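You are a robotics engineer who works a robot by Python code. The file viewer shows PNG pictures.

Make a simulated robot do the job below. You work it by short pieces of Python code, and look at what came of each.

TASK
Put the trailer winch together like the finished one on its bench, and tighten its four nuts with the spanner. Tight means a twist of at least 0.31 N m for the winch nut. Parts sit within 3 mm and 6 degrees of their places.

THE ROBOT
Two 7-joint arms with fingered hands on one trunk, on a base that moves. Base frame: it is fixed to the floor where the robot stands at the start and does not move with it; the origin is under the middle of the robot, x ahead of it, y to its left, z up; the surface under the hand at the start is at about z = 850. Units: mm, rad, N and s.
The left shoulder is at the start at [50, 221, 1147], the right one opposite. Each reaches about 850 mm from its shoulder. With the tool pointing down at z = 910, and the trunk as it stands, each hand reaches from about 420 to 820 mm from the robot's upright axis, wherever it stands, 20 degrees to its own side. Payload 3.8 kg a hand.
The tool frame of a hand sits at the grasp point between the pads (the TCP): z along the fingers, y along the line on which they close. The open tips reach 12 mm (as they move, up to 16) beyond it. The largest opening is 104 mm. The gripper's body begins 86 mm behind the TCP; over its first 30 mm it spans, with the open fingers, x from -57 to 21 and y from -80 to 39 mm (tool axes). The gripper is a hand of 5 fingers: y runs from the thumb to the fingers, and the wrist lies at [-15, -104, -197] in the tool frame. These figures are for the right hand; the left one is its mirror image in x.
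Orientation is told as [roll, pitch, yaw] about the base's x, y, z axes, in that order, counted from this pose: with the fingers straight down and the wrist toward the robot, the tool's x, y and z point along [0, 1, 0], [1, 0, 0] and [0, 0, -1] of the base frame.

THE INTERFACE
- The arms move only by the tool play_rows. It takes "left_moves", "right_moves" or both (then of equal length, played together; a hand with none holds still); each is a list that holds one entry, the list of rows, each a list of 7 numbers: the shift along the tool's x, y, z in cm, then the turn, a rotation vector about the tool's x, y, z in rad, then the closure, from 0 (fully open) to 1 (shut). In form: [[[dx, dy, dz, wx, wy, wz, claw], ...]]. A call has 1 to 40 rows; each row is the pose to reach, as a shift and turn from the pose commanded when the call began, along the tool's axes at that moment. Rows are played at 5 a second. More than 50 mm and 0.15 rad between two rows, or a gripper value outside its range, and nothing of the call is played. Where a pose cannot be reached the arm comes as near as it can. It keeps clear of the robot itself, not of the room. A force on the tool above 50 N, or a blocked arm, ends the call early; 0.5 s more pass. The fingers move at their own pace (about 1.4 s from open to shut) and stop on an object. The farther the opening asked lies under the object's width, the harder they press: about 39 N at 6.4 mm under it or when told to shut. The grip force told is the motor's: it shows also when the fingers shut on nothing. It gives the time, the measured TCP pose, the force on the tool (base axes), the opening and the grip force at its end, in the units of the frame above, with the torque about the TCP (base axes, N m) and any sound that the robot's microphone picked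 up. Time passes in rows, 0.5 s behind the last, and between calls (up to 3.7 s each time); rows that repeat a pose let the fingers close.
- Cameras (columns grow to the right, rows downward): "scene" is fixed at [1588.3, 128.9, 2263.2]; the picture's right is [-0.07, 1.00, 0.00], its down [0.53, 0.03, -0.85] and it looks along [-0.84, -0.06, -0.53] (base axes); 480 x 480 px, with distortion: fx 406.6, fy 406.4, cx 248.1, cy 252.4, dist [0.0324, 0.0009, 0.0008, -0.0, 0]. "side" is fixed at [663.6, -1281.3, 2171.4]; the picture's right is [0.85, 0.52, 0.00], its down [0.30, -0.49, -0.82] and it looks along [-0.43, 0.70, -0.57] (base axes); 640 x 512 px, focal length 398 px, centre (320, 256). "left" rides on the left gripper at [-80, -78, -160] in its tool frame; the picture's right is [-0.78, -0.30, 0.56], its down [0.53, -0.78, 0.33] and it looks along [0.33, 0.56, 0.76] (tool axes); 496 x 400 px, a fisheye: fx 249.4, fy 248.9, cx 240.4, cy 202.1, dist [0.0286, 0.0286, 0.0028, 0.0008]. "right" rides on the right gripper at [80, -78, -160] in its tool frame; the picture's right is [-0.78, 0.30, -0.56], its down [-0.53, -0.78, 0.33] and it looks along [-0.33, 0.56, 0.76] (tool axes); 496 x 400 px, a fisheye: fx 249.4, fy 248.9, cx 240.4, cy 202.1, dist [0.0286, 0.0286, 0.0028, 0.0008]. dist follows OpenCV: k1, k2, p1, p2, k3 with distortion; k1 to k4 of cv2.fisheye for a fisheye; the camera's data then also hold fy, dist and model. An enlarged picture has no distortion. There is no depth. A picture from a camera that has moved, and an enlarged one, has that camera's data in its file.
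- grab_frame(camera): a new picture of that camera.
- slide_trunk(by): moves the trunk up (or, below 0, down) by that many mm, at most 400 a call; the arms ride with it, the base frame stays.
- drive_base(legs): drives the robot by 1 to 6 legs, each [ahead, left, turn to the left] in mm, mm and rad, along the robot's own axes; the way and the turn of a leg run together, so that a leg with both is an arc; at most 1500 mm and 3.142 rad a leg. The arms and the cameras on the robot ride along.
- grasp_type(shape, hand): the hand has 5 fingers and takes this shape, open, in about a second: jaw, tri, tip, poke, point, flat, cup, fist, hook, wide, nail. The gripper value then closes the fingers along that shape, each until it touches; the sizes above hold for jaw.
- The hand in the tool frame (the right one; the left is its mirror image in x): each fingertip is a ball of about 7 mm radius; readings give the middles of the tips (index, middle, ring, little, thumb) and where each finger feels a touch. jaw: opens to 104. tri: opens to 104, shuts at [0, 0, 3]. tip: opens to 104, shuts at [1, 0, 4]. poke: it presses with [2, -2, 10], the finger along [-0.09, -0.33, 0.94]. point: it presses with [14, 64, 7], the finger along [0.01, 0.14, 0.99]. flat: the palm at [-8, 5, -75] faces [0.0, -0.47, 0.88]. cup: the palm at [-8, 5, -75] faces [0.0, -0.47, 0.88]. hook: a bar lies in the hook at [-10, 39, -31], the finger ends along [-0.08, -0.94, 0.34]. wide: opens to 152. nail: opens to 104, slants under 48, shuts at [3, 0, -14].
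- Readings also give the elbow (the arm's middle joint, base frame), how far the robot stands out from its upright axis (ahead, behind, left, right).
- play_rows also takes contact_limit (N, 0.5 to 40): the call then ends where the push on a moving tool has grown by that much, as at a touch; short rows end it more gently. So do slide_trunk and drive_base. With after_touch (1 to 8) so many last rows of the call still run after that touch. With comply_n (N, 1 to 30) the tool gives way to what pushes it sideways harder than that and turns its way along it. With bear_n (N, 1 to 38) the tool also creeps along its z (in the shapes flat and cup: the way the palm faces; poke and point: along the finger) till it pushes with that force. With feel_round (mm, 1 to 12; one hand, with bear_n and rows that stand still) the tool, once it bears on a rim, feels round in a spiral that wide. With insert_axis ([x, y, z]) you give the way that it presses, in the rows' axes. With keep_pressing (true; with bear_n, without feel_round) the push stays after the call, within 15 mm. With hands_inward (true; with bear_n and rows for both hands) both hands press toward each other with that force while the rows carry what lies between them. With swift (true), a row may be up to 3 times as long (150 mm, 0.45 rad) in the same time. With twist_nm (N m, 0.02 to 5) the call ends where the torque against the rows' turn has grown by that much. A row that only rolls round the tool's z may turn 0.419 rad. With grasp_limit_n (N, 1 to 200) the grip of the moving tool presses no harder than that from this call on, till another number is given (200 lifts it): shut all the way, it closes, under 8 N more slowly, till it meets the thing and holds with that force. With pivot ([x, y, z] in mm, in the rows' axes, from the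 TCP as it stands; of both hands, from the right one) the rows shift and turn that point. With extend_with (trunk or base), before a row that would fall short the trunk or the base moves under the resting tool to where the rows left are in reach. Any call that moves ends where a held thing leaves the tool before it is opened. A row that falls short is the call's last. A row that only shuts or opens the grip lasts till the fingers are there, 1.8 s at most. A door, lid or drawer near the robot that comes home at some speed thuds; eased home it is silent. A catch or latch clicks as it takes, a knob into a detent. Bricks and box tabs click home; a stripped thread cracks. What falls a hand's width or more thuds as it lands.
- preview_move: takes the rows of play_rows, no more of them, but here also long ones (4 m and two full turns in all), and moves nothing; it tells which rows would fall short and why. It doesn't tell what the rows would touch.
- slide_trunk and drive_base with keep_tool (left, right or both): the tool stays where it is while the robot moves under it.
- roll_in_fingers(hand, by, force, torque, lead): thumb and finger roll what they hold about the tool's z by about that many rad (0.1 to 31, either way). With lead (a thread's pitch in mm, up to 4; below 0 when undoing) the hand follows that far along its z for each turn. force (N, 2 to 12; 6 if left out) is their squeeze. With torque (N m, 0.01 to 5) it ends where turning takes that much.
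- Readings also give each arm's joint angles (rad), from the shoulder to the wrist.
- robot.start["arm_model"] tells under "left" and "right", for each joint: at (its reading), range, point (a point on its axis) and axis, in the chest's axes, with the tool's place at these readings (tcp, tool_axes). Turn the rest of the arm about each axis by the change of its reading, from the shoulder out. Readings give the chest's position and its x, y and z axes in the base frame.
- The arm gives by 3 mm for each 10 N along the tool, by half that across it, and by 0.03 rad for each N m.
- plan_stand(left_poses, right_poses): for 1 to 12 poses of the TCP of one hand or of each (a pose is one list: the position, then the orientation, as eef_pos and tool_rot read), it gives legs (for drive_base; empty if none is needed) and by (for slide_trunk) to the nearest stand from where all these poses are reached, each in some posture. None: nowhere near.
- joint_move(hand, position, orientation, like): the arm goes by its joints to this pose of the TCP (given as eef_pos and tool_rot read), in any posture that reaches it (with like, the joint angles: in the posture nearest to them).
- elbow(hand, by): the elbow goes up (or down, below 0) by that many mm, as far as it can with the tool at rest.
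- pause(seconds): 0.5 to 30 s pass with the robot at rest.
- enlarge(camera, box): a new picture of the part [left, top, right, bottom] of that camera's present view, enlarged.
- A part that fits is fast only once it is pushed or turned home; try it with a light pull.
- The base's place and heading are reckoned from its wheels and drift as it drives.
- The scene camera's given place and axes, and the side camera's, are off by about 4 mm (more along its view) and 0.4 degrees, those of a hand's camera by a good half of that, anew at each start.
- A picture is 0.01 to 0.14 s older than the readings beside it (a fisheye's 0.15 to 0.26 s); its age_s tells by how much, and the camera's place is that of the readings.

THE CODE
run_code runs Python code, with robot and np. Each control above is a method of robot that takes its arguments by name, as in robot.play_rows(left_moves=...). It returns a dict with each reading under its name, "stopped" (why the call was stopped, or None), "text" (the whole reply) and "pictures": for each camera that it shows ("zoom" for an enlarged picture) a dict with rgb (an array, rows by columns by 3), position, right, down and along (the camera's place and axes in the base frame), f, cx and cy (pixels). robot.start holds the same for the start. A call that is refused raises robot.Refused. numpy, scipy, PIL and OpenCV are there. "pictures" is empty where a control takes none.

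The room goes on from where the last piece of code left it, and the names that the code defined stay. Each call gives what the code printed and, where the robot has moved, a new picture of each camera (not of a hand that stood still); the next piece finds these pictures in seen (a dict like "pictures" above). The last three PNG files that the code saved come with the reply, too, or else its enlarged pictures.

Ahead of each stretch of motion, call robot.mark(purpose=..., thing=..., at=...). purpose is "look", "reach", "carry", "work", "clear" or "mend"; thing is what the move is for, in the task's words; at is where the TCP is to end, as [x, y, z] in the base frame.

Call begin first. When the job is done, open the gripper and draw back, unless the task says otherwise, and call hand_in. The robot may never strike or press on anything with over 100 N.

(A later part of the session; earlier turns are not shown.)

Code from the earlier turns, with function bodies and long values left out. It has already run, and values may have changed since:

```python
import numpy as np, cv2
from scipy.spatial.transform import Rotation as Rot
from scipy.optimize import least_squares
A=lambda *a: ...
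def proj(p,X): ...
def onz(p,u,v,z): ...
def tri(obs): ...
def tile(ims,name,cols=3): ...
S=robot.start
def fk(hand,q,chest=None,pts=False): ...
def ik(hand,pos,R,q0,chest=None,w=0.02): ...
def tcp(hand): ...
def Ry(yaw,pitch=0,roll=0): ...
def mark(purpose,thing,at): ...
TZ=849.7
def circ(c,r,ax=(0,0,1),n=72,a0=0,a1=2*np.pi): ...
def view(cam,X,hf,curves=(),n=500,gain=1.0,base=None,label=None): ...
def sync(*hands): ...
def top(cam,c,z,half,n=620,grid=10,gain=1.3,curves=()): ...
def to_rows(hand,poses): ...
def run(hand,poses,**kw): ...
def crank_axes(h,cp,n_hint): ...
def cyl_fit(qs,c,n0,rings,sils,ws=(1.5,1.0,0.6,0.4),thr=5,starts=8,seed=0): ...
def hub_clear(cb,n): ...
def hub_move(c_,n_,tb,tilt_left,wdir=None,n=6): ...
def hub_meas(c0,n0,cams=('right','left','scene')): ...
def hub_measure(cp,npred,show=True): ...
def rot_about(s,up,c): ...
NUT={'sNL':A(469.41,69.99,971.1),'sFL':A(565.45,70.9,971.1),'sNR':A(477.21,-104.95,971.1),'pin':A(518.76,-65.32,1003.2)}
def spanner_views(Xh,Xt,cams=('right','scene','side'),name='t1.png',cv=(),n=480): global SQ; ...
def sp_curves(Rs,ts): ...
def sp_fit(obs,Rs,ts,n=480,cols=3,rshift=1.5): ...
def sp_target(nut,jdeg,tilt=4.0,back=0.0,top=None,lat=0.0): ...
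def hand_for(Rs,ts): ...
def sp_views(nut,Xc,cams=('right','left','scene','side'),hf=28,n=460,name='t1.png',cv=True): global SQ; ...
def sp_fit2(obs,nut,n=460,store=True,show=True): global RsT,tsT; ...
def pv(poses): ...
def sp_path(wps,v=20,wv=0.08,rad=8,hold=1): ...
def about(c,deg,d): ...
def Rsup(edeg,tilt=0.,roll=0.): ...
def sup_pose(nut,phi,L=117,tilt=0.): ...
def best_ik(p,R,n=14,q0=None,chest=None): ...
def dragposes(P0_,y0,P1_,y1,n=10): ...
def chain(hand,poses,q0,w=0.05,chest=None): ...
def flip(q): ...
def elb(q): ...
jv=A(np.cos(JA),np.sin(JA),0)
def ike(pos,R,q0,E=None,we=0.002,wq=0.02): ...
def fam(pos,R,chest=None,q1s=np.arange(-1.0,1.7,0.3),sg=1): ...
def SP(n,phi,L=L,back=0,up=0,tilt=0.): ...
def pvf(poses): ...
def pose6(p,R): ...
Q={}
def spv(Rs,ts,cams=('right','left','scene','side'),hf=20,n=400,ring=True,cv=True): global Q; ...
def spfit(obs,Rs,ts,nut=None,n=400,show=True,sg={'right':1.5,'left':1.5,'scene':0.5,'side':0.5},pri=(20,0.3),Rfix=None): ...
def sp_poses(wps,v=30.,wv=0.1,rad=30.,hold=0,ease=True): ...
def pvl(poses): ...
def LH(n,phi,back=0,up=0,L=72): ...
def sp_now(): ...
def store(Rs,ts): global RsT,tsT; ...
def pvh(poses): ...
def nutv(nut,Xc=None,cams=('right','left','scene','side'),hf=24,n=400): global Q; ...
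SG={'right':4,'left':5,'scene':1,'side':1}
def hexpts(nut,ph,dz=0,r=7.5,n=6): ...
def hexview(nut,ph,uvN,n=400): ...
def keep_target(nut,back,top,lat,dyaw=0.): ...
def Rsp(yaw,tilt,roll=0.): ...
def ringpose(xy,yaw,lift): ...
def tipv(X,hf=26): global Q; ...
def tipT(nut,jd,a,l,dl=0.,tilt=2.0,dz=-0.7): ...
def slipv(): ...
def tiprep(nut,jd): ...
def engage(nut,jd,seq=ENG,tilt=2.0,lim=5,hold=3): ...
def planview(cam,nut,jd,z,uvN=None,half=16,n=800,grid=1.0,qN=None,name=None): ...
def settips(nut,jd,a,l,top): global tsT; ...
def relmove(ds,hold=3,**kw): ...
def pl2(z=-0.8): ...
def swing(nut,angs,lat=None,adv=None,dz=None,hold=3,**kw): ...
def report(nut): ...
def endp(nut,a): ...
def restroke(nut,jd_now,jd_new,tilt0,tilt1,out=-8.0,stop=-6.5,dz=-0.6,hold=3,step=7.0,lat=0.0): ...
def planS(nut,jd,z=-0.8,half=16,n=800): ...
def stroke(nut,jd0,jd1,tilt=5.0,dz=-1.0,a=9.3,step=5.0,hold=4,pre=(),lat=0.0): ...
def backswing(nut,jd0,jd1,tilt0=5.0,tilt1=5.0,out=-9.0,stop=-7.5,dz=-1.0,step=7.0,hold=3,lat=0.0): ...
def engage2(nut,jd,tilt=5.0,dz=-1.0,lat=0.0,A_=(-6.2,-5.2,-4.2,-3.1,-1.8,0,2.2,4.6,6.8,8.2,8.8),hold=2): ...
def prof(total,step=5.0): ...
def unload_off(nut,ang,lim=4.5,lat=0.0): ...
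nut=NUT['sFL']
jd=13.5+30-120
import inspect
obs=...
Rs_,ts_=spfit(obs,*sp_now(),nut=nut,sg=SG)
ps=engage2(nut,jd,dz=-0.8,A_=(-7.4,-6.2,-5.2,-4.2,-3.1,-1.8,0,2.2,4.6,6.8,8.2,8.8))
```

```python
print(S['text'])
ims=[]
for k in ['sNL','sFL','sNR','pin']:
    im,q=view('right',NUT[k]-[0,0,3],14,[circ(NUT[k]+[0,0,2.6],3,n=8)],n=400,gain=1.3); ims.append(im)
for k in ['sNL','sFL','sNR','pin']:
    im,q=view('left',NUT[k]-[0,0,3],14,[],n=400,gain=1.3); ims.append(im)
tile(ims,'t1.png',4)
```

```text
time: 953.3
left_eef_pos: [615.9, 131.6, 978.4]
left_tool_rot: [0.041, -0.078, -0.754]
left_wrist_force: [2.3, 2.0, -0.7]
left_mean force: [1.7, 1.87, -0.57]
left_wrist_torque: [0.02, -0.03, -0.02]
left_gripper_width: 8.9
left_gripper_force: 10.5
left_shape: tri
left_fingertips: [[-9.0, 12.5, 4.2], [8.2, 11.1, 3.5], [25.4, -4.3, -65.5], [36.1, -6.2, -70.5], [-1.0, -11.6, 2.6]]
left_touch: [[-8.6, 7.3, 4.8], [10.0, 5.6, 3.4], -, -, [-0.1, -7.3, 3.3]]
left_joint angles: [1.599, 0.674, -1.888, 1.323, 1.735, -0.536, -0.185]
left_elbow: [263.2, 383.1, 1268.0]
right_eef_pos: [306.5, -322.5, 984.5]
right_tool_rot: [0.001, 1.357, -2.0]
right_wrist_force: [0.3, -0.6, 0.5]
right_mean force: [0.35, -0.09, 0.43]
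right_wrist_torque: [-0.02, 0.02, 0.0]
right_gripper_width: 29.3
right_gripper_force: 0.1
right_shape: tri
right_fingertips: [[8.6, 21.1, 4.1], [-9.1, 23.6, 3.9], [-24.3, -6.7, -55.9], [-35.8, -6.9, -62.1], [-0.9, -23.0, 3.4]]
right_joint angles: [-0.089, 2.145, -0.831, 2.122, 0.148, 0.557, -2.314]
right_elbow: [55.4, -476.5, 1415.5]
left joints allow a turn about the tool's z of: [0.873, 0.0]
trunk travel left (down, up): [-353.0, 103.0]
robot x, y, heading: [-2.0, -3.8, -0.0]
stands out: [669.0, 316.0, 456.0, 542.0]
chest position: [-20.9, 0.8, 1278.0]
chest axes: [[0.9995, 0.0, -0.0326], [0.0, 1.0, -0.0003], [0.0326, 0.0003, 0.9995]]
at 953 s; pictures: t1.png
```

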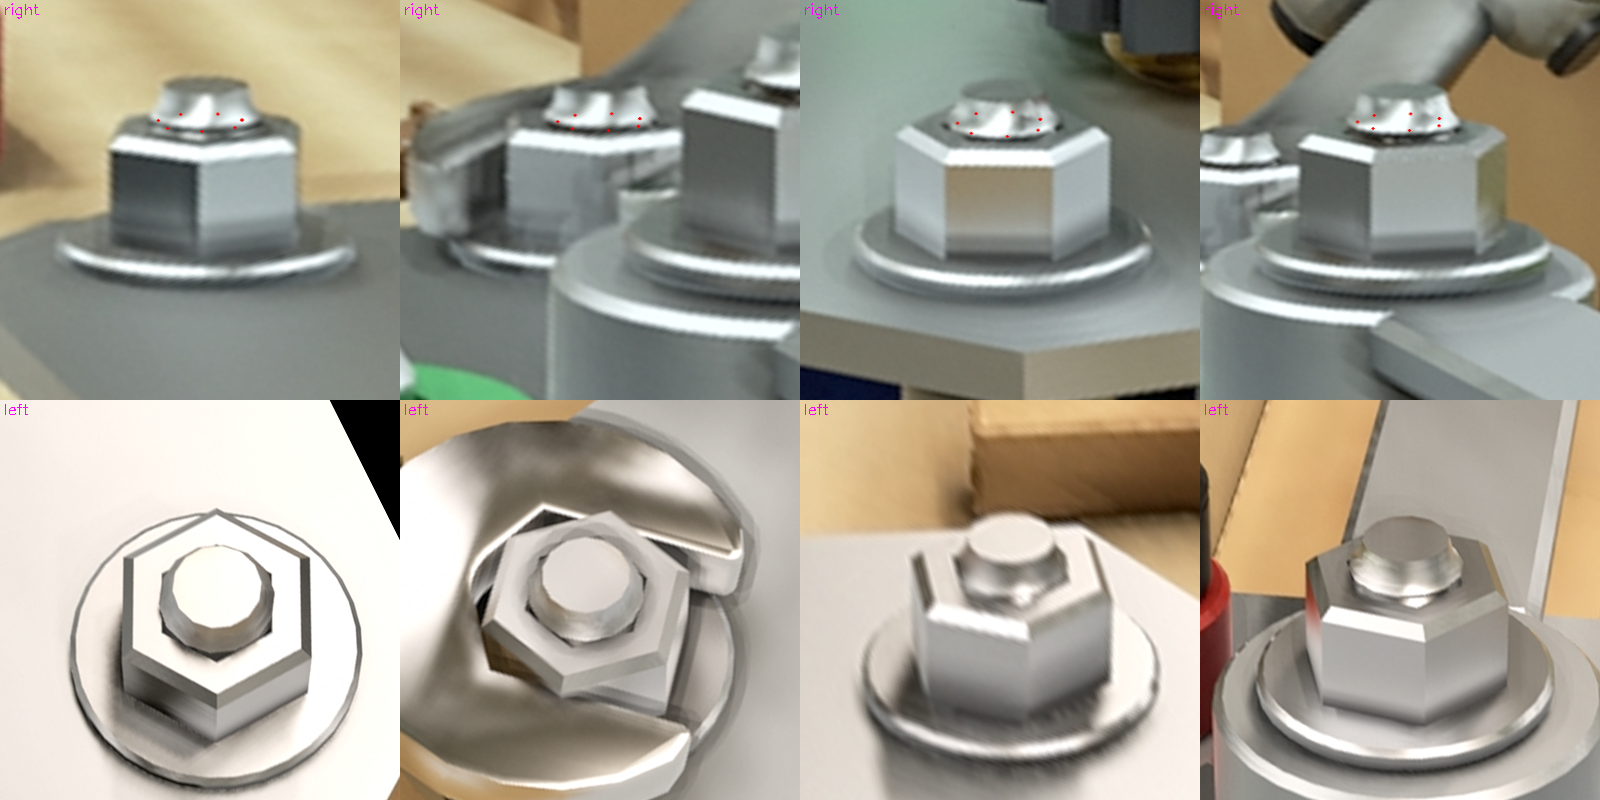

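```python
im,q=view('left',NUT['sFL']-[0,0,3],14,[],n=800,gain=1.3); Qh=q
from PIL import Image
Image.fromarray(im).save('t1.png')
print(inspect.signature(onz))
am=robot.start['arm_model']['left']; print(am if not isinstance(am,dict) else {k:(v if k!='joints' else [(j['at'],j['range']) for j in v]) for k,v in am.items()})
```

```text
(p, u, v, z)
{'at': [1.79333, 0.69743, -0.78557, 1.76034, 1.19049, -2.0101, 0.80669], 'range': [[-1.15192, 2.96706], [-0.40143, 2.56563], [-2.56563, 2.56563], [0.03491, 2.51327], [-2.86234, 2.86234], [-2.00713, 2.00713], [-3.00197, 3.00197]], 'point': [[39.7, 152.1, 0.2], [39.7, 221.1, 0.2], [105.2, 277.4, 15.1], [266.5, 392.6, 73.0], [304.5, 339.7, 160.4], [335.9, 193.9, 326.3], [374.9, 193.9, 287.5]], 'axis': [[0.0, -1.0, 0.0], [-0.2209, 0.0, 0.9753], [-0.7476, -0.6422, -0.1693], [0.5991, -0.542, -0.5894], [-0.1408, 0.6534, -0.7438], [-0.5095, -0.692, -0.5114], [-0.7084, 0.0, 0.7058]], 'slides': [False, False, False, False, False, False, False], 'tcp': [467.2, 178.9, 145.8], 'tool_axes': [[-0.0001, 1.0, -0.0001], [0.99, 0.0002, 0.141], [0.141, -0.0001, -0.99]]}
at 953 s; pictures: t1.png
```

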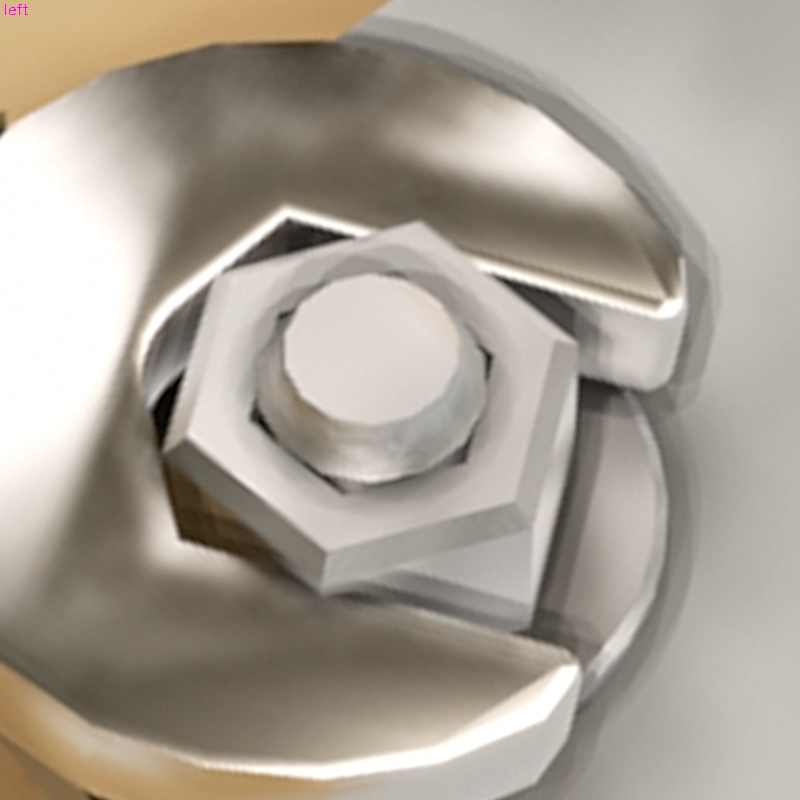

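```python
def hexph(q,pts,z):
    X=np.array([onz(q,u,v,z) for u,v in pts])[:,:2]
    def f(x):
        d=X-x[:2]; a=np.arctan2(d[:,1],d[:,0]); e=(a-x[2]+np.pi/6)%(np.pi/3)-np.pi/6
        return np.r_[np.hypot(*d.T)-x[3],e*x[3]]
    c=X.mean(0); best=min((least_squares(f,[c[0],c[1],a0,7.4]) for a0 in np.radians([0,20,40])),key=lambda s:s.cost)
    x=best.x; print('centre',x[:2],'r %.2f phase %.1f res %.2f'%(x[3],np.degrees(x[2])%60,np.abs(best.fun).max())); return np.degrees(x[2])%60
ph=hexph(Qh,[(420,221),(578,345),(529,527),(323,589),(164,452),(216,273)],nut[2]-0.7)
d=onz(Qh,668,300,nut[2]-2.6)-onz(Qh,288,208,nut[2]-1.3); print('jaw A edge dir',np.degrees(np.arctan2(d[1],d[0])))
```

```text
centre [565.02  72.51] r 7.49 phase 7.8 res 0.16
jaw A edge dir -141.83844873539292
at 953 s; pictures: none, as the robot has not moved
```

```python
def offback(nut,jd0,jd1,dz=-0.8,stop=-7.8,lim=4.5,pre=(),tilt1=5.0):
    """slide off along the jaw from the present pose, then swing back to the stand-off at jd1"""
    p,R=tcp('left'); Rs,ts=sp_now(); jj=Rs@jv; j=np.arctan2(jj[1],jj[0]); u=A(np.cos(j),np.sin(j),0)
    a0=(ts+Rs@(10*jv)-nut)@u; L=a0+9.5
    ps=[(p-L*f*u,R,1.0) for f in (0.08,0.22,0.4,0.6,0.8,0.95)]
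    ps+=backswing(nut,jd0,jd1,out=-10.0,stop=stop,dz=dz,step=7.0,hold=3,tilt1=tilt1)
    return ps
jd=-82.2
ps=offback(nut,-142.2,jd); print(len(ps))
mark('reach','far-left nut',ps[-1][0])
run('left',ps,contact_limit=4.5); sync('left'); tiprep(nut,jd); nutv(nut,hf=22)
```

```text
20
L t 955.8 pos [621.5, 150.3, 979.1] rot [0.032, -0.074, -0.631] F [-1.2, -0.1, 1.6] T [-0.02, -0.02, 0.0] w 0.2 gf 8.4
STOPPED: stopped in row 9 (left hand): the held thing left the tool; the commanded pose is now the measured one
    left joints allow a turn about the tool's z of: [0.0, 0.0] | stopped in row 9 (left hand): the held thing left the tool; the commanded pose is now the measured one
tips: along -5.54 across 8.18, turned -53.3 deg, top -0.14
at 956 s; pictures: scene, left, side, t1.png
```

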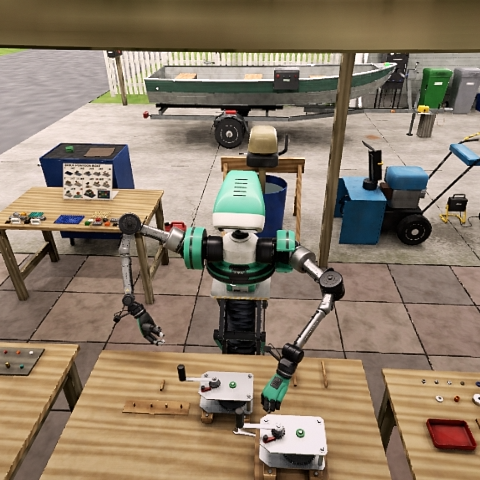

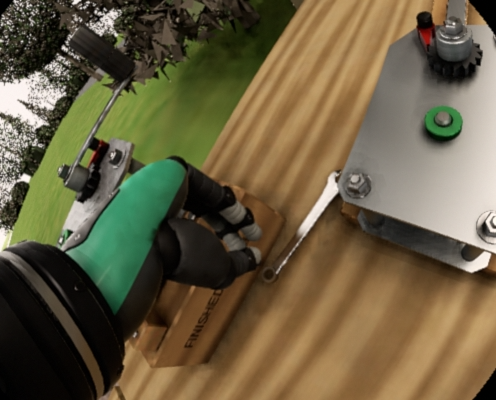

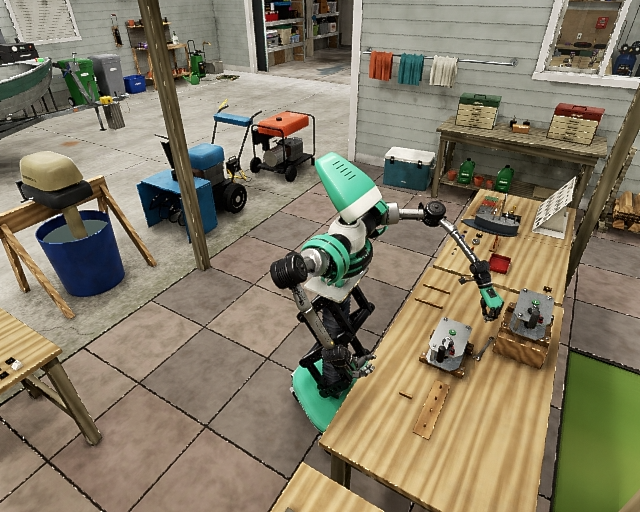

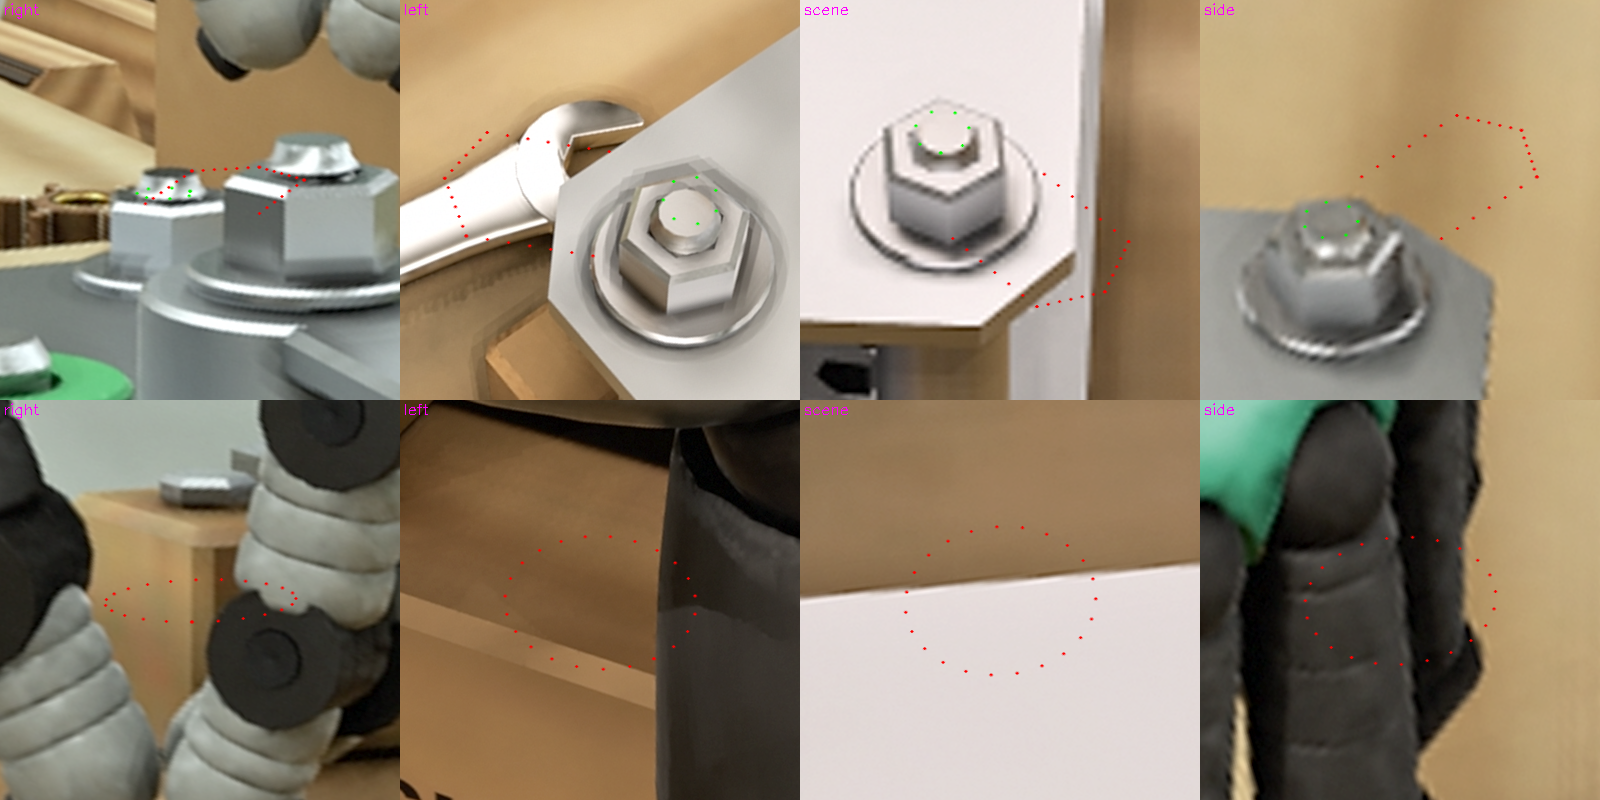

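```python
print(S['text'])
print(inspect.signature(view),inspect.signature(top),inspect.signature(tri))
ims=[]
for c in ['left','scene','side']:
    im,q=view(c,A(635,110,852),120,[],n=640,gain=1.2); ims.append(im); Q['w',c]=q
tile(ims,'t1.png',3)
```

```text
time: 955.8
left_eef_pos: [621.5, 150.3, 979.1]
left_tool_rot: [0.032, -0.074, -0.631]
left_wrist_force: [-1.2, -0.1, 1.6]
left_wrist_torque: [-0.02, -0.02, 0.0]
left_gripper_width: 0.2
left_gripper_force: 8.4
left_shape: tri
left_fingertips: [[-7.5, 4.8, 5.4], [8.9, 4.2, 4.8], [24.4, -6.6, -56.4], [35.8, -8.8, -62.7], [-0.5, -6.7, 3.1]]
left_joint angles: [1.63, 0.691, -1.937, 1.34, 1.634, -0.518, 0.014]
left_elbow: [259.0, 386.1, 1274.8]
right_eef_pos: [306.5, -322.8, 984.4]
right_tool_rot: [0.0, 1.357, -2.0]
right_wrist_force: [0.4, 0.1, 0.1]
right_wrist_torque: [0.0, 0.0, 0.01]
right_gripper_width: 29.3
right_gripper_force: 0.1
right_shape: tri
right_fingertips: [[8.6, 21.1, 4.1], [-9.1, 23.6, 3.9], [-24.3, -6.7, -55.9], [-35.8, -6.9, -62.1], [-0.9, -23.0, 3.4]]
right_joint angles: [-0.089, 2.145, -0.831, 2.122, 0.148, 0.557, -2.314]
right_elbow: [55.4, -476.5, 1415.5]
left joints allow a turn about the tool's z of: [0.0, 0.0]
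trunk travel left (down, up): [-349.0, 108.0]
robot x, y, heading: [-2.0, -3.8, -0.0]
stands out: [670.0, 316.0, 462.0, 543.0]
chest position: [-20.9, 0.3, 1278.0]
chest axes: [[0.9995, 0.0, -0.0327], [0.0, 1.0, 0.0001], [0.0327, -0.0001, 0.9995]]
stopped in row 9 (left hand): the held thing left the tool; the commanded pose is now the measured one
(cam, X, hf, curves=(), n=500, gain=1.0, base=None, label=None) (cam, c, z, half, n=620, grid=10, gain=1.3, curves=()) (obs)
at 956 s; pictures: t1.png
```

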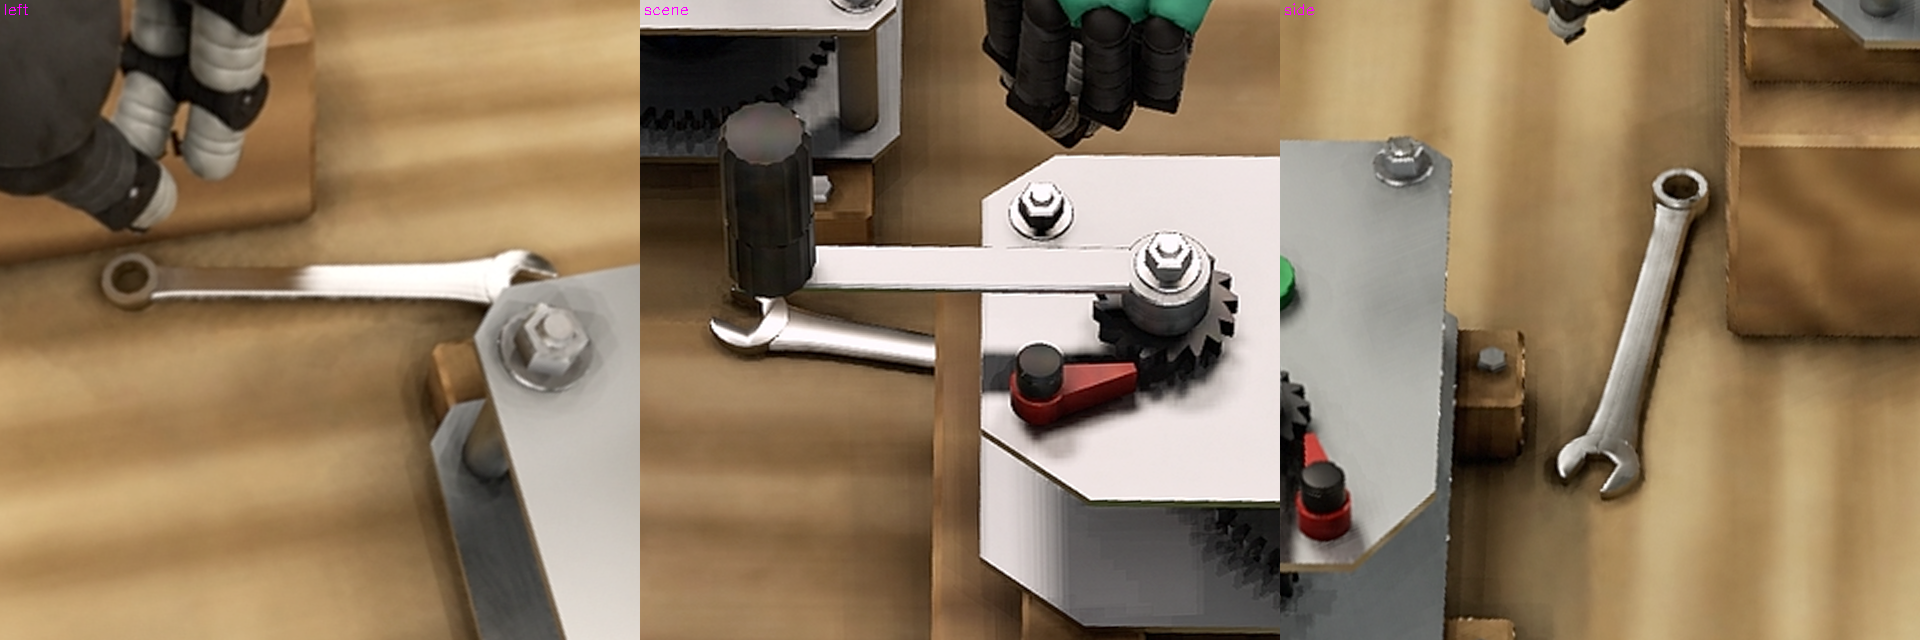

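```python
qs=Q['w','side']; ql=Q['w','left']; qc=Q['w','scene']
print('ring side',onz(qs,400,186,TZ+8),'left',onz(ql,128,279,TZ+8))
print('jaw side',onz(qs,319,471,TZ+5.5),'scene',onz(qc,103,322,TZ+5.5))
print('block corner bottom side',onz(qs,452,333,TZ),'left',onz(ql,313,211,TZ), 'left edge far',onz(ql,0,265,TZ))
print('block top side',onz(qs,452,140,949))
print('foot far-left: side',onz(qs,243,333,TZ+25),onz(qs,243,405,TZ+25),onz(qs,243,455,TZ))
import os
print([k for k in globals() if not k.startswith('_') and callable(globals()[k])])
top('side',A(640,110),TZ+4,130,n=900,grid=20) 
```

```text
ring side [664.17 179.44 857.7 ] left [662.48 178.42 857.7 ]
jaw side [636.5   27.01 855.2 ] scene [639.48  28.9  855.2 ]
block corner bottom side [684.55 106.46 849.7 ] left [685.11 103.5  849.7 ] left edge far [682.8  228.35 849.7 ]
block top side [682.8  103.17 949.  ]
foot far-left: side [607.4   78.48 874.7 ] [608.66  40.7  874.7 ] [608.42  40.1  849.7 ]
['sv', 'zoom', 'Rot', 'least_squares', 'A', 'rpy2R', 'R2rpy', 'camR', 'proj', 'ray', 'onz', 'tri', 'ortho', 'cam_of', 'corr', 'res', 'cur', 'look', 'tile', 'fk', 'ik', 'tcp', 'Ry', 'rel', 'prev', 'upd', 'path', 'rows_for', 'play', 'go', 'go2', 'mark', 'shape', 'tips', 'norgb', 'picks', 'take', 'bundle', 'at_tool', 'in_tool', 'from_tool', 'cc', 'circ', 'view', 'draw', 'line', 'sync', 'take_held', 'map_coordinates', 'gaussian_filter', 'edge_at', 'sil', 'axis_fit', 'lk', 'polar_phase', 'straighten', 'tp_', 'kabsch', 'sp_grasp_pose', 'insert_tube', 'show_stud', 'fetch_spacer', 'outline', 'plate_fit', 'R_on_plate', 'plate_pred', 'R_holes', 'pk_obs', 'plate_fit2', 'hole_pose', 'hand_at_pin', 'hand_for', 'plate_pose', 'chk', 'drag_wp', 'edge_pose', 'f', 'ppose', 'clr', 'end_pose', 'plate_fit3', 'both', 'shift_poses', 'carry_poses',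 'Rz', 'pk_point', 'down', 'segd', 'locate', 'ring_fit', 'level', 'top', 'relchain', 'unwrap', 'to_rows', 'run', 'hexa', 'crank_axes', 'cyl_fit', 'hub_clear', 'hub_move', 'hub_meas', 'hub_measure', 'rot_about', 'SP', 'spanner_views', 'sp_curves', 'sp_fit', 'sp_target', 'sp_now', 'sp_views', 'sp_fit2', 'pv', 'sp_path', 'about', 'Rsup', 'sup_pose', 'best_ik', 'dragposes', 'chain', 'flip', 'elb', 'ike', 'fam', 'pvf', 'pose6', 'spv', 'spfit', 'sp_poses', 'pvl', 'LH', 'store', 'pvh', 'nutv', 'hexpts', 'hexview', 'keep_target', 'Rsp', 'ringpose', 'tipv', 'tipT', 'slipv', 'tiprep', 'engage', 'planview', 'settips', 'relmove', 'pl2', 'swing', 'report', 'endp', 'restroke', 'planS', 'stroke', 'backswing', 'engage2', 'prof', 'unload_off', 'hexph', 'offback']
at 956 s; pictures: 3282_zoom.png
```

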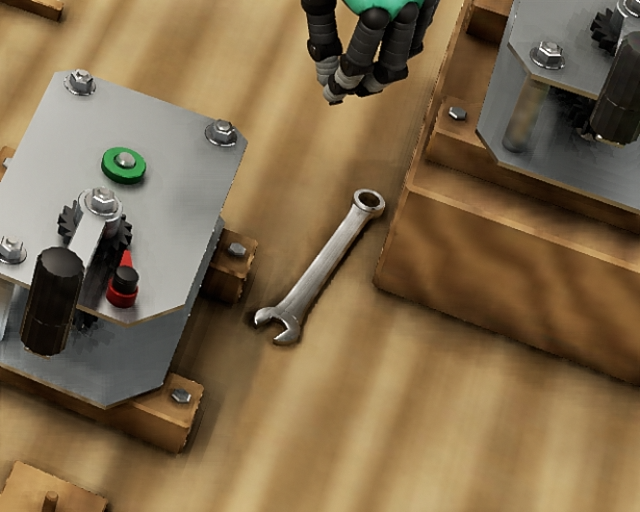

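```python
ims=[]
for k in ['sNL','sFL']:
    im,q=view('left',NUT[k]-[0,0,2],13,[],n=780,gain=1.2); ims.append(im); Q['n',k]=q
tile(ims,'t1.png',2)
ims=[]
for k in ['sNL','sFL','sNR']:
    im,q=view('right',NUT[k]-[0,0,2],12,[],n=600,gain=1.3); ims.append(im); Q['r',k]=q
tile(ims,'t2.png',3)
import linecache
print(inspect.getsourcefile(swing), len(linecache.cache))
hits=[(k,''.join(v[2])) for k,v in linecache.cache.items() if len(v)==4 and k.startswith('<') and 'roll_in_fingers' in ''.join(v[2])]
print([k for k,_ in hits])
for k,s in hits[-4:]: print('-----',k); print(s[:1500])
```

```text
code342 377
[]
at 956 s; pictures: t1.png, t2.png
```

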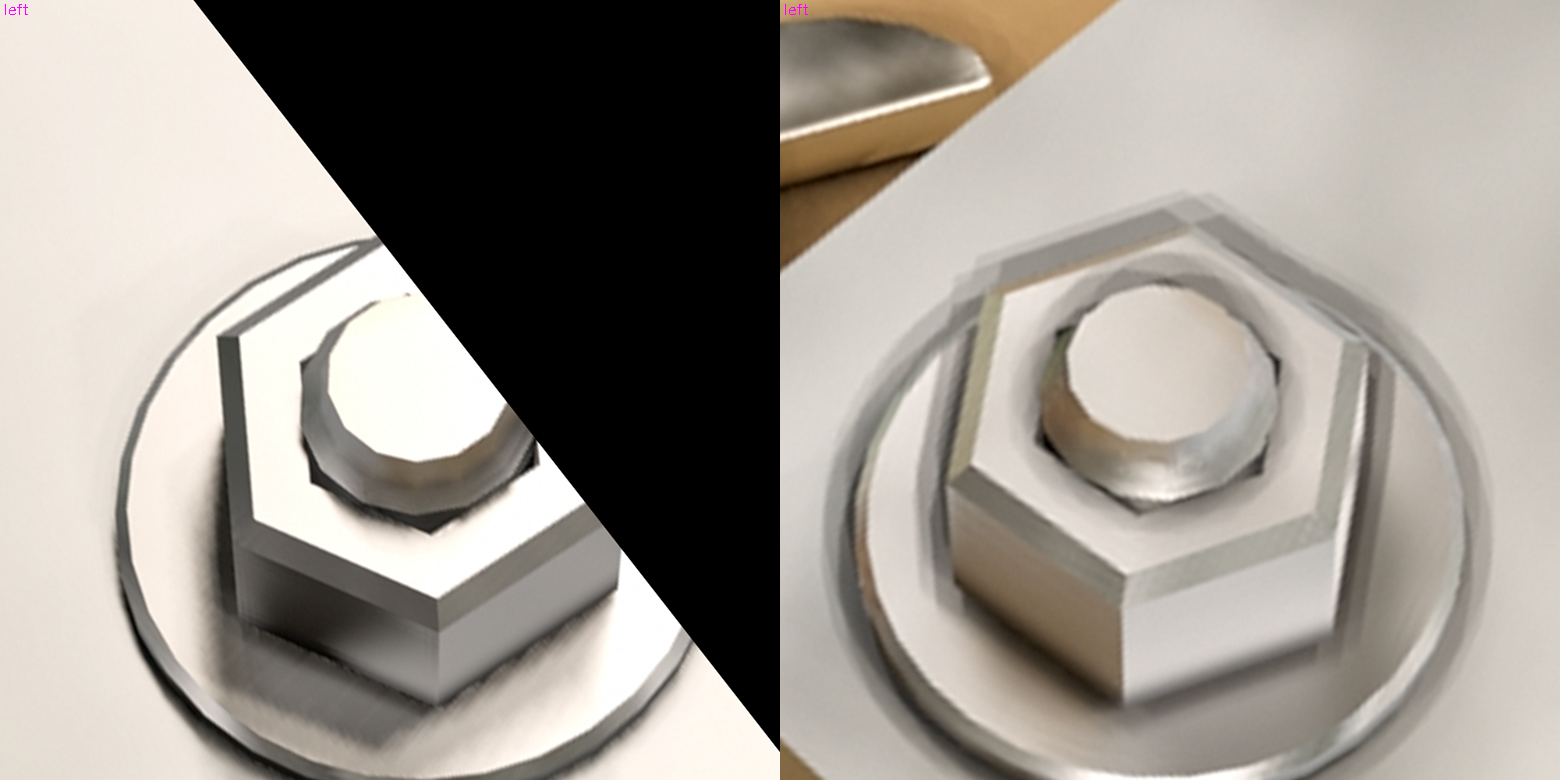

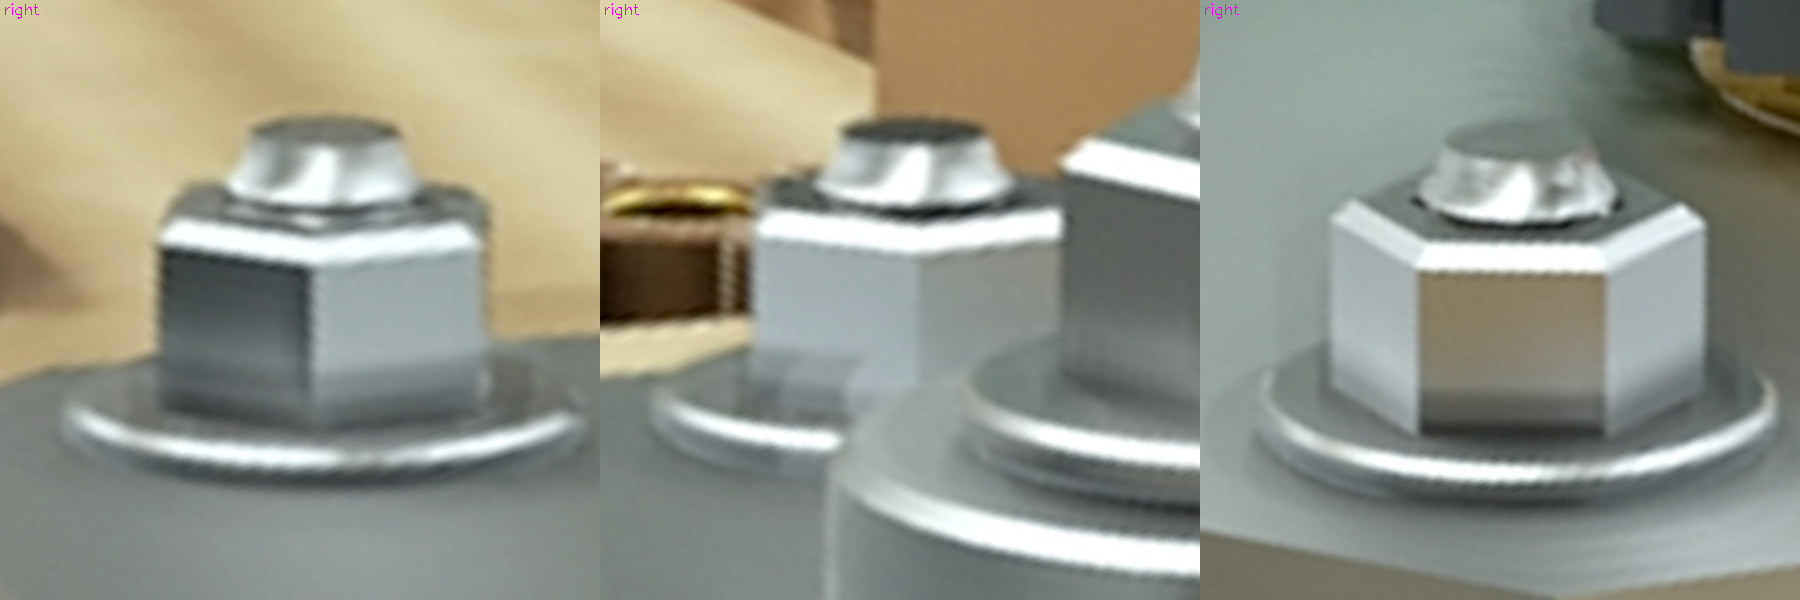

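```python
def protr(q,corners,stud,c0):
    def f(x):
        V=np.array([[x[0]+7.5*np.cos(x[3]+k*np.pi/3),x[1]+7.5*np.sin(x[3]+k*np.pi/3),x[2]] for k in range(6)]); P=proj(q,V); r=[]
        for uv in corners:
            d=P-A(uv); r+=list(d[np.argmin(np.hypot(*d.T))])
        r+=list(proj(q,A(x[0],x[1],x[2]+x[4]))[0]-A(stud))
        r.append(3*(x[:3]-c0)@((c0-q['position'])/np.linalg.norm(c0-q['position'])))
        return r
    best=min((least_squares(f,[*c0,a0,3.5]) for a0 in np.radians(np.arange(0,60,10))),key=lambda s:s.cost); x=best.x
    print('centre',x[:3],'phase %.1f stud above chamfer foot %.2f res %.1f'%(np.degrees(x[3])%60,x[4],np.abs(best.fun).max()))
protr(Q['r','sNL'],[(160,247),(315,266),(482,250)],(326,130),NUT['sNL'])
protr(Q['r','sFL'],[(156,240),(318,252),(467,238)],(313,131),NUT['sFL'])
protr(Q['r','sNR'],[(130,218),(220,270),(405,272),(504,224)],(317,141),NUT['sNR'])
protr(Q['n','sFL'],[(169,484),(343,603),(552,538),(588,346),(208,294)],(377,363),NUT['sFL'])
protr(Q['n','sNL'],[(218,338),(234,538),(439,630)],(419,377),NUT['sNL'])
hits=[(k,''.join(v[2])) for k,v in linecache.cache.items() if len(v)==4 and k.startswith('code') and 'robot.roll_in_fingers' in ''.join(v[2])]
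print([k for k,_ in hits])
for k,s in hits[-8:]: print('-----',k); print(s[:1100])
```

```text
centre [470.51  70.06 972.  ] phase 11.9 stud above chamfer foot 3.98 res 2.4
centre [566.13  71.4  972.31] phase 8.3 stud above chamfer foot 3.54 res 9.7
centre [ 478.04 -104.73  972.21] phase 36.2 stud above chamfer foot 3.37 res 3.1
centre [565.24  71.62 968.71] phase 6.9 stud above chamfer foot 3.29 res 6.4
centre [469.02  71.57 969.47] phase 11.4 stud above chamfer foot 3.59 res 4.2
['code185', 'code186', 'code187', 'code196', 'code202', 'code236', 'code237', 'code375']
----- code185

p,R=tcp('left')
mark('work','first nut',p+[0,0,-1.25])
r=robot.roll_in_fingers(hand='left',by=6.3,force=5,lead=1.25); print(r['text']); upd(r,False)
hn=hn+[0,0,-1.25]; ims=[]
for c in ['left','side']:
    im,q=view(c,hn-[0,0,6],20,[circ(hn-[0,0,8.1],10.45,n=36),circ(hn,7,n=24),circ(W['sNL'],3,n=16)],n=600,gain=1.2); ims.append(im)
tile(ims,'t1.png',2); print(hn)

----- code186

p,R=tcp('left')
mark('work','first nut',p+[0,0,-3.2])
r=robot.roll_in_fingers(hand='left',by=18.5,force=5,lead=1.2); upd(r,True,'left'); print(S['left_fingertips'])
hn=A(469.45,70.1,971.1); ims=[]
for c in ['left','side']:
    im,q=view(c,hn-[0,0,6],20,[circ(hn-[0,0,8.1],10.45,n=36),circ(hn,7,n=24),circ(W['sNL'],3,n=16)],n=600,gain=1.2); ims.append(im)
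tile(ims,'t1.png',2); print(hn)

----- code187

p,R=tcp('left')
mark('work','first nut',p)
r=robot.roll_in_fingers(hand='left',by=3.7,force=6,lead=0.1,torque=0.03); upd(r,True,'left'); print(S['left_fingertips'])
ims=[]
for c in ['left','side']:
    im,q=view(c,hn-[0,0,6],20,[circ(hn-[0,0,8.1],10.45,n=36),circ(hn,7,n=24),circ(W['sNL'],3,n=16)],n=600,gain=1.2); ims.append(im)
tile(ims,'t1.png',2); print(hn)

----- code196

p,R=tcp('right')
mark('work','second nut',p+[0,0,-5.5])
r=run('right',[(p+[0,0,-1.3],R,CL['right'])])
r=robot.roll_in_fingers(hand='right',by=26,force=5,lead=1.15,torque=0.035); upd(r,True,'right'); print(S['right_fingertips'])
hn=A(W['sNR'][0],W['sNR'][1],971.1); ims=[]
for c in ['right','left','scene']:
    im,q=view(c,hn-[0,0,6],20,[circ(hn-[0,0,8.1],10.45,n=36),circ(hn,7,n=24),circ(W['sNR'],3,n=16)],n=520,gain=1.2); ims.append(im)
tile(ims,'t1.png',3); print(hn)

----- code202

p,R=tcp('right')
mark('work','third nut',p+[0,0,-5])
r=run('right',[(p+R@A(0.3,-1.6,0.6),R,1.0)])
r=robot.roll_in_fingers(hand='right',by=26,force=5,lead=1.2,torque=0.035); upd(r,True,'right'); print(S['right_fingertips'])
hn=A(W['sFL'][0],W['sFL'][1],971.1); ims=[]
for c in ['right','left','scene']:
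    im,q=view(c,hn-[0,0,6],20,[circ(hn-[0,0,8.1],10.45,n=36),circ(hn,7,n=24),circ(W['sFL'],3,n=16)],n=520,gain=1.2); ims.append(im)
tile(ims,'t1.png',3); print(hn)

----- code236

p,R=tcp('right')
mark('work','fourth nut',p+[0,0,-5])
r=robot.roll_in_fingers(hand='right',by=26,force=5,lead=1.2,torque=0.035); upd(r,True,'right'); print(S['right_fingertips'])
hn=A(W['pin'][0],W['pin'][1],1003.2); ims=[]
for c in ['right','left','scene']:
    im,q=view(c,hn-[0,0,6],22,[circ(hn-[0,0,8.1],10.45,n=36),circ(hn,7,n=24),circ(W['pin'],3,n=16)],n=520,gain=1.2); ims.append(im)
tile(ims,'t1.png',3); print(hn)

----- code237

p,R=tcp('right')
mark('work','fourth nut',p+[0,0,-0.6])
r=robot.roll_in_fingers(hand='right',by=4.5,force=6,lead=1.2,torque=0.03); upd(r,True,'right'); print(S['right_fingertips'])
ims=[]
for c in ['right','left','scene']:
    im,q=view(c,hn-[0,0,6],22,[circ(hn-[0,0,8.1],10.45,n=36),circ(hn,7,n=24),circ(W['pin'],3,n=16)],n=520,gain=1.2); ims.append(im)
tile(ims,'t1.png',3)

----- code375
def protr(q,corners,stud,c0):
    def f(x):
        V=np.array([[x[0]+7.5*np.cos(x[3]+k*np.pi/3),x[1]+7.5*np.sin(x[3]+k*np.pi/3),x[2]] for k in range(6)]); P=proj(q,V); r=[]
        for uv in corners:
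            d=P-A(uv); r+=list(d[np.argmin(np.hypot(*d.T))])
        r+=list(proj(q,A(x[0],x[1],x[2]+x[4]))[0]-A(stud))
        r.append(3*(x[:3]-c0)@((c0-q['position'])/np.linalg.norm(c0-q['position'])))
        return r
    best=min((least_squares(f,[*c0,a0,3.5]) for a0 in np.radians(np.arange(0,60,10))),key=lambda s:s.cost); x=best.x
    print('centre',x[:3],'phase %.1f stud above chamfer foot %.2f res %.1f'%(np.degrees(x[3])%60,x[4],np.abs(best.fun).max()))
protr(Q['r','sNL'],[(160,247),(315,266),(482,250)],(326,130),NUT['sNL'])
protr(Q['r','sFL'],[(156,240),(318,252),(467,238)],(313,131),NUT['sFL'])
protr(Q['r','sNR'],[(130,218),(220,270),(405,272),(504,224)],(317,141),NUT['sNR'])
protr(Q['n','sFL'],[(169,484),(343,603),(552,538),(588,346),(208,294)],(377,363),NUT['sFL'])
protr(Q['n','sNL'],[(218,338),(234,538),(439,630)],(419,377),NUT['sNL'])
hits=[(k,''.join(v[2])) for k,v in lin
at 956 s; pictures: none, as the robot has not moved
```

```python
def src(name):
    for k,v in list(linecache.cache.items())[::-1]:
        if len(v)==4 and k.startswith('code'):
            s=''.join(v[2]); i=s.find('def '+name+'(')
            if i>=0 and (i==0 or s[i-1]=='\n'):
                L=s[i:].split('\n'); out=[L[0]]
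                for l in L[1:]:
                    if l and not l[0].isspace(): break
                    out.append(l)
                return '\n'.join(out)
for n in ['fk','ik','ike','fam','pvh','pvl','hand_for','sp_target','Ry','go','play','shape','tips','to_rows','Rsp','LH']:
    print(src(n))
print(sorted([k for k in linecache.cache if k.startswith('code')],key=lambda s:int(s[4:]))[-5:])
```

```text
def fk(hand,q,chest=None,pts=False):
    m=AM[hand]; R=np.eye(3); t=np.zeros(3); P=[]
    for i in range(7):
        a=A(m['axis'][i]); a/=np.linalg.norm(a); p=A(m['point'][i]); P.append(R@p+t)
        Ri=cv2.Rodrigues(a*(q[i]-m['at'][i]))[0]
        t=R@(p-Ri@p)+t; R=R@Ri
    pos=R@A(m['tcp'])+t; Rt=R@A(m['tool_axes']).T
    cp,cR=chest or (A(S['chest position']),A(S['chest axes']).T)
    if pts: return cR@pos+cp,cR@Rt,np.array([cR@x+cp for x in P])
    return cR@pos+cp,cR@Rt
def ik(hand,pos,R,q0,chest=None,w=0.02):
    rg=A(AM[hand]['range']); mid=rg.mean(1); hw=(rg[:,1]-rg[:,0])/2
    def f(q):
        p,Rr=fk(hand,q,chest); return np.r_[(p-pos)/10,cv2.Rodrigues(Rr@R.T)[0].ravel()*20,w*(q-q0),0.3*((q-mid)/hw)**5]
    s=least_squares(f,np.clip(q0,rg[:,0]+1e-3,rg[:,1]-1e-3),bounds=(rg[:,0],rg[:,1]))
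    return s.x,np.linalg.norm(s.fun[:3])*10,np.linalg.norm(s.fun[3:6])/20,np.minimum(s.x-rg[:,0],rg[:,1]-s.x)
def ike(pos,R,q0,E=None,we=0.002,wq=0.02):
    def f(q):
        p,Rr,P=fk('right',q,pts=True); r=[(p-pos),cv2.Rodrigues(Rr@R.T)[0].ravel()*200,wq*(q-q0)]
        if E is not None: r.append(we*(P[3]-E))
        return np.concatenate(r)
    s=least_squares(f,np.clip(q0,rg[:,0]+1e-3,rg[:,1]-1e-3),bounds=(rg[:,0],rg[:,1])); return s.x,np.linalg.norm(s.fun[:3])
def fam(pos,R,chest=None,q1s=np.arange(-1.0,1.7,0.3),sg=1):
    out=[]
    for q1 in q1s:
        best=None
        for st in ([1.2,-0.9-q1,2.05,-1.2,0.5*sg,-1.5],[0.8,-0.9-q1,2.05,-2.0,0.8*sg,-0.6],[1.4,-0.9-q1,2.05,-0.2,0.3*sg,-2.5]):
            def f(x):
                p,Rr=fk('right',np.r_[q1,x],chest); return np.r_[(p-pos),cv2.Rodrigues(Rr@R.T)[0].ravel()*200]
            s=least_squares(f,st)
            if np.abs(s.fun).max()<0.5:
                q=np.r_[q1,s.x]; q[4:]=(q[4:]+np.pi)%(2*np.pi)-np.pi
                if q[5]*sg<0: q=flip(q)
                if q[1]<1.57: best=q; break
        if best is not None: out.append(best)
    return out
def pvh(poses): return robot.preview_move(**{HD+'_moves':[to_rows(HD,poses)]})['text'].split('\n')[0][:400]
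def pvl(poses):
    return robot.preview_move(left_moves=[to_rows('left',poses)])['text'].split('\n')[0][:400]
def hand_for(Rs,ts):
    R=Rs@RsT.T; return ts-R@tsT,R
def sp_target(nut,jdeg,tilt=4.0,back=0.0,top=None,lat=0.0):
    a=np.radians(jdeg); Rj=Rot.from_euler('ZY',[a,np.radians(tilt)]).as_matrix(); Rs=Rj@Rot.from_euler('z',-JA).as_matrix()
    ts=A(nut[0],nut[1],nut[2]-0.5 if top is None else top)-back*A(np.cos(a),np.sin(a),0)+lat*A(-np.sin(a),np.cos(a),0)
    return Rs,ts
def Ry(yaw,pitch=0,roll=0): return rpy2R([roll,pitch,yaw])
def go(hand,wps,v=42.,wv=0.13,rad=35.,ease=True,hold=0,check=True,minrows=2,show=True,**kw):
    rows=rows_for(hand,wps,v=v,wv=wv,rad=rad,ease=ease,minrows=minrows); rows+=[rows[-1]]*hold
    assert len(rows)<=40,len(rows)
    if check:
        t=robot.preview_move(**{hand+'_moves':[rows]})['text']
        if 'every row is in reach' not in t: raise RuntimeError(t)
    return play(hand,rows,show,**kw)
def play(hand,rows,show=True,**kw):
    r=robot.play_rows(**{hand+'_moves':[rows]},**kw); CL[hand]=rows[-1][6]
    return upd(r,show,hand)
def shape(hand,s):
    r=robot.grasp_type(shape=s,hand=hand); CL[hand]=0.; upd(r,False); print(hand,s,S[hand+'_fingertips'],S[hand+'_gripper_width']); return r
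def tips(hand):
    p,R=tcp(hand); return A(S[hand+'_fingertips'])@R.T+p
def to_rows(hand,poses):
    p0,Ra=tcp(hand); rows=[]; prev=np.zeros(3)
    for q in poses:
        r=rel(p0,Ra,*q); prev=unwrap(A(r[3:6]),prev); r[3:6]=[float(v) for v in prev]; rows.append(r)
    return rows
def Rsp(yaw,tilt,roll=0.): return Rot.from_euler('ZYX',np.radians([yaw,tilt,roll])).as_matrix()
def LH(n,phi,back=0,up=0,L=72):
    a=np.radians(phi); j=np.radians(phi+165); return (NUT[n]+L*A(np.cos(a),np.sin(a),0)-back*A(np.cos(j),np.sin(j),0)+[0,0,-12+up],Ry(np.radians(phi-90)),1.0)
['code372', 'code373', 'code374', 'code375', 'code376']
at 956 s; pictures: none, as the robot has not moved
```

```python
def pose_phi(n,phi,L=80):
    a=np.radians(phi); return NUT[n]+L*A(np.cos(a),np.sin(a),0)+[0,0,5],Ry(np.radians(phi-90))@Rot.from_euler('y',np.radians(5)).as_matrix()
def bestik(hand,pos,R,q0s,chest=None):
    b=None
    for q0 in q0s:
        q,ep,er,m=ik(hand,pos,R,A(q0),chest)
        sc=ep+er*100-0.5*m.min()
        if b is None or sc<b[0]: b=(sc,q,ep,er,m)
    return b[1:]
qL=A(S['left_joint angles']); qR0=A(robot.start['arm_model']['right']['at'])
for hand,q0 in (('left',qL),('right',qR0)):
    for n in ('sFL','pin','sNR'):
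        out=[]; q=q0
        for phi in range(20,215,15):
            pos,R=pose_phi(n,phi); q,ep,er,m=bestik(hand,pos,R,[q,q0])
            out.append('%d:%s'%(phi,'%.2f'%m.min() if ep<2 and er<0.01 else '--'))
        print(hand,n,' '.join(out))
```

```text
left sFL 20:0.75 35:0.93 50:1.05 65:1.03 80:0.90 95:0.75 110:0.60 125:0.48 140:0.41 155:0.36 170:0.32 185:0.27 200:0.18
left pin 20:0.66 35:0.78 50:0.85 65:0.88 80:0.73 95:0.60 110:0.51 125:0.44 140:0.37 155:0.28 170:0.17 185:0.05 200:--
left sNR 20:0.65 35:0.75 50:0.80 65:0.81 80:0.68 95:0.56 110:0.47 125:0.40 140:0.29 155:0.18 170:0.08 185:0.00 200:--
right sFL 20:-- 35:-- 50:-- 65:0.01 80:0.20 95:0.34 110:0.45 125:0.55 140:0.29 155:-- 170:-- 185:-- 200:--
right pin 20:0.38 35:0.46 50:0.55 65:0.65 80:0.67 95:0.64 110:0.68 125:0.64 140:0.26 155:-- 170:-- 185:-- 200:--
right sNR 20:0.41 35:0.49 50:0.57 65:0.62 80:0.54 95:0.49 110:0.49 125:0.46 140:0.32 155:-- 170:-- 185:-- 200:--
at 956 s; pictures: none, as the robot has not moved
```

```python
def chainpv(n,phis,hand='left',up=60):
    p,R=tcp(hand); ps=[(p+[0,0,up],R,1.0)]
    pos,Rr=pose_phi(n,phis[0]); ps.append((pos+[0,0,up],Rr,1.0))
    for ph in phis: pos,Rr=pose_phi(n,ph); ps.append((pos,Rr,1.0))
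    return robot.preview_move(**{hand+'_moves':[to_rows(hand,ps)]})['text']
for n in ('sNR','pin','sFL'):
    print(n,chainpv(n,[95,110,120,130,140,150,160,170,180])[:900]); print()
q=qL
for phi in range(80,190,15):
    pos,R=pose_phi('sNR',phi); q,ep,er,m=bestik('left',pos,R,[q]); P=fk('left',q,pts=True)[2]; print(phi,q.round(2),P[3].round(),P[5].round())
```

```text
sNR every row is in reach
left fingertips at the last pose, as now bent (base frame): [[404.0, -100.0, 970.0], [387.0, -101.0, 972.0], [376.0, -112.0, 1034.0], [366.0, -114.0, 1040.0], [396.0, -111.0, 973.0]]

pin every row is in reach
left fingertips at the last pose, as now bent (base frame): [[445.0, -60.0, 1002.0], [428.0, -61.0, 1005.0], [418.0, -73.0, 1066.0], [407.0, -75.0, 1073.0], [437.0, -71.0, 1005.0]]

sFL every row is in reach
left fingertips at the last pose, as now bent (base frame): [[492.0, 76.0, 970.0], [475.0, 75.0, 973.0], [465.0, 64.0, 1034.0], [454.0, 62.0, 1041.0], [484.0, 65.0, 973.0]]

80 [ 1.39  0.38 -1.63  1.73  0.7  -1.33  1.28] [ 294.  303. 1215.] [ 388.  -10. 1174.]
95 [ 1.53  0.29 -1.79  1.74  0.81 -1.45  1.64] [ 306.  278. 1250.] [ 366.  -37. 1174.]
110 [ 1.66  0.16 -1.92  1.71  1.   -1.54  1.97] [ 312.  240. 1285.] [ 352.  -68. 1174.]
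125 [ 1.74  0.02 -1.99  1.62  1.21 -1.6   2.22] [ 310.  199. 1304.] [ 347. -101. 1174.]
140 [ 1.75 -0.11 -2.01  1.48  1.4  -1.68  2.42] [ 305.  163. 1307.] [ 350. -135. 1174.]
155 [ 1.72 -0.22 -2.01  1.31  1.56 -1.76  2.59] [ 297.  131. 1298.] [ 363. -167. 1174.]
170 [ 1.66 -0.32 -1.99  1.09  1.66 -1.85  2.73] [ 287.  103. 1280.] [ 382. -194. 1174.]
185 [ 1.48 -0.4  -1.79  0.82  1.51 -2.01  2.85] [ 274.   81. 1239.] [ 408. -213. 1175.]
at 956 s; pictures: scene, side
```

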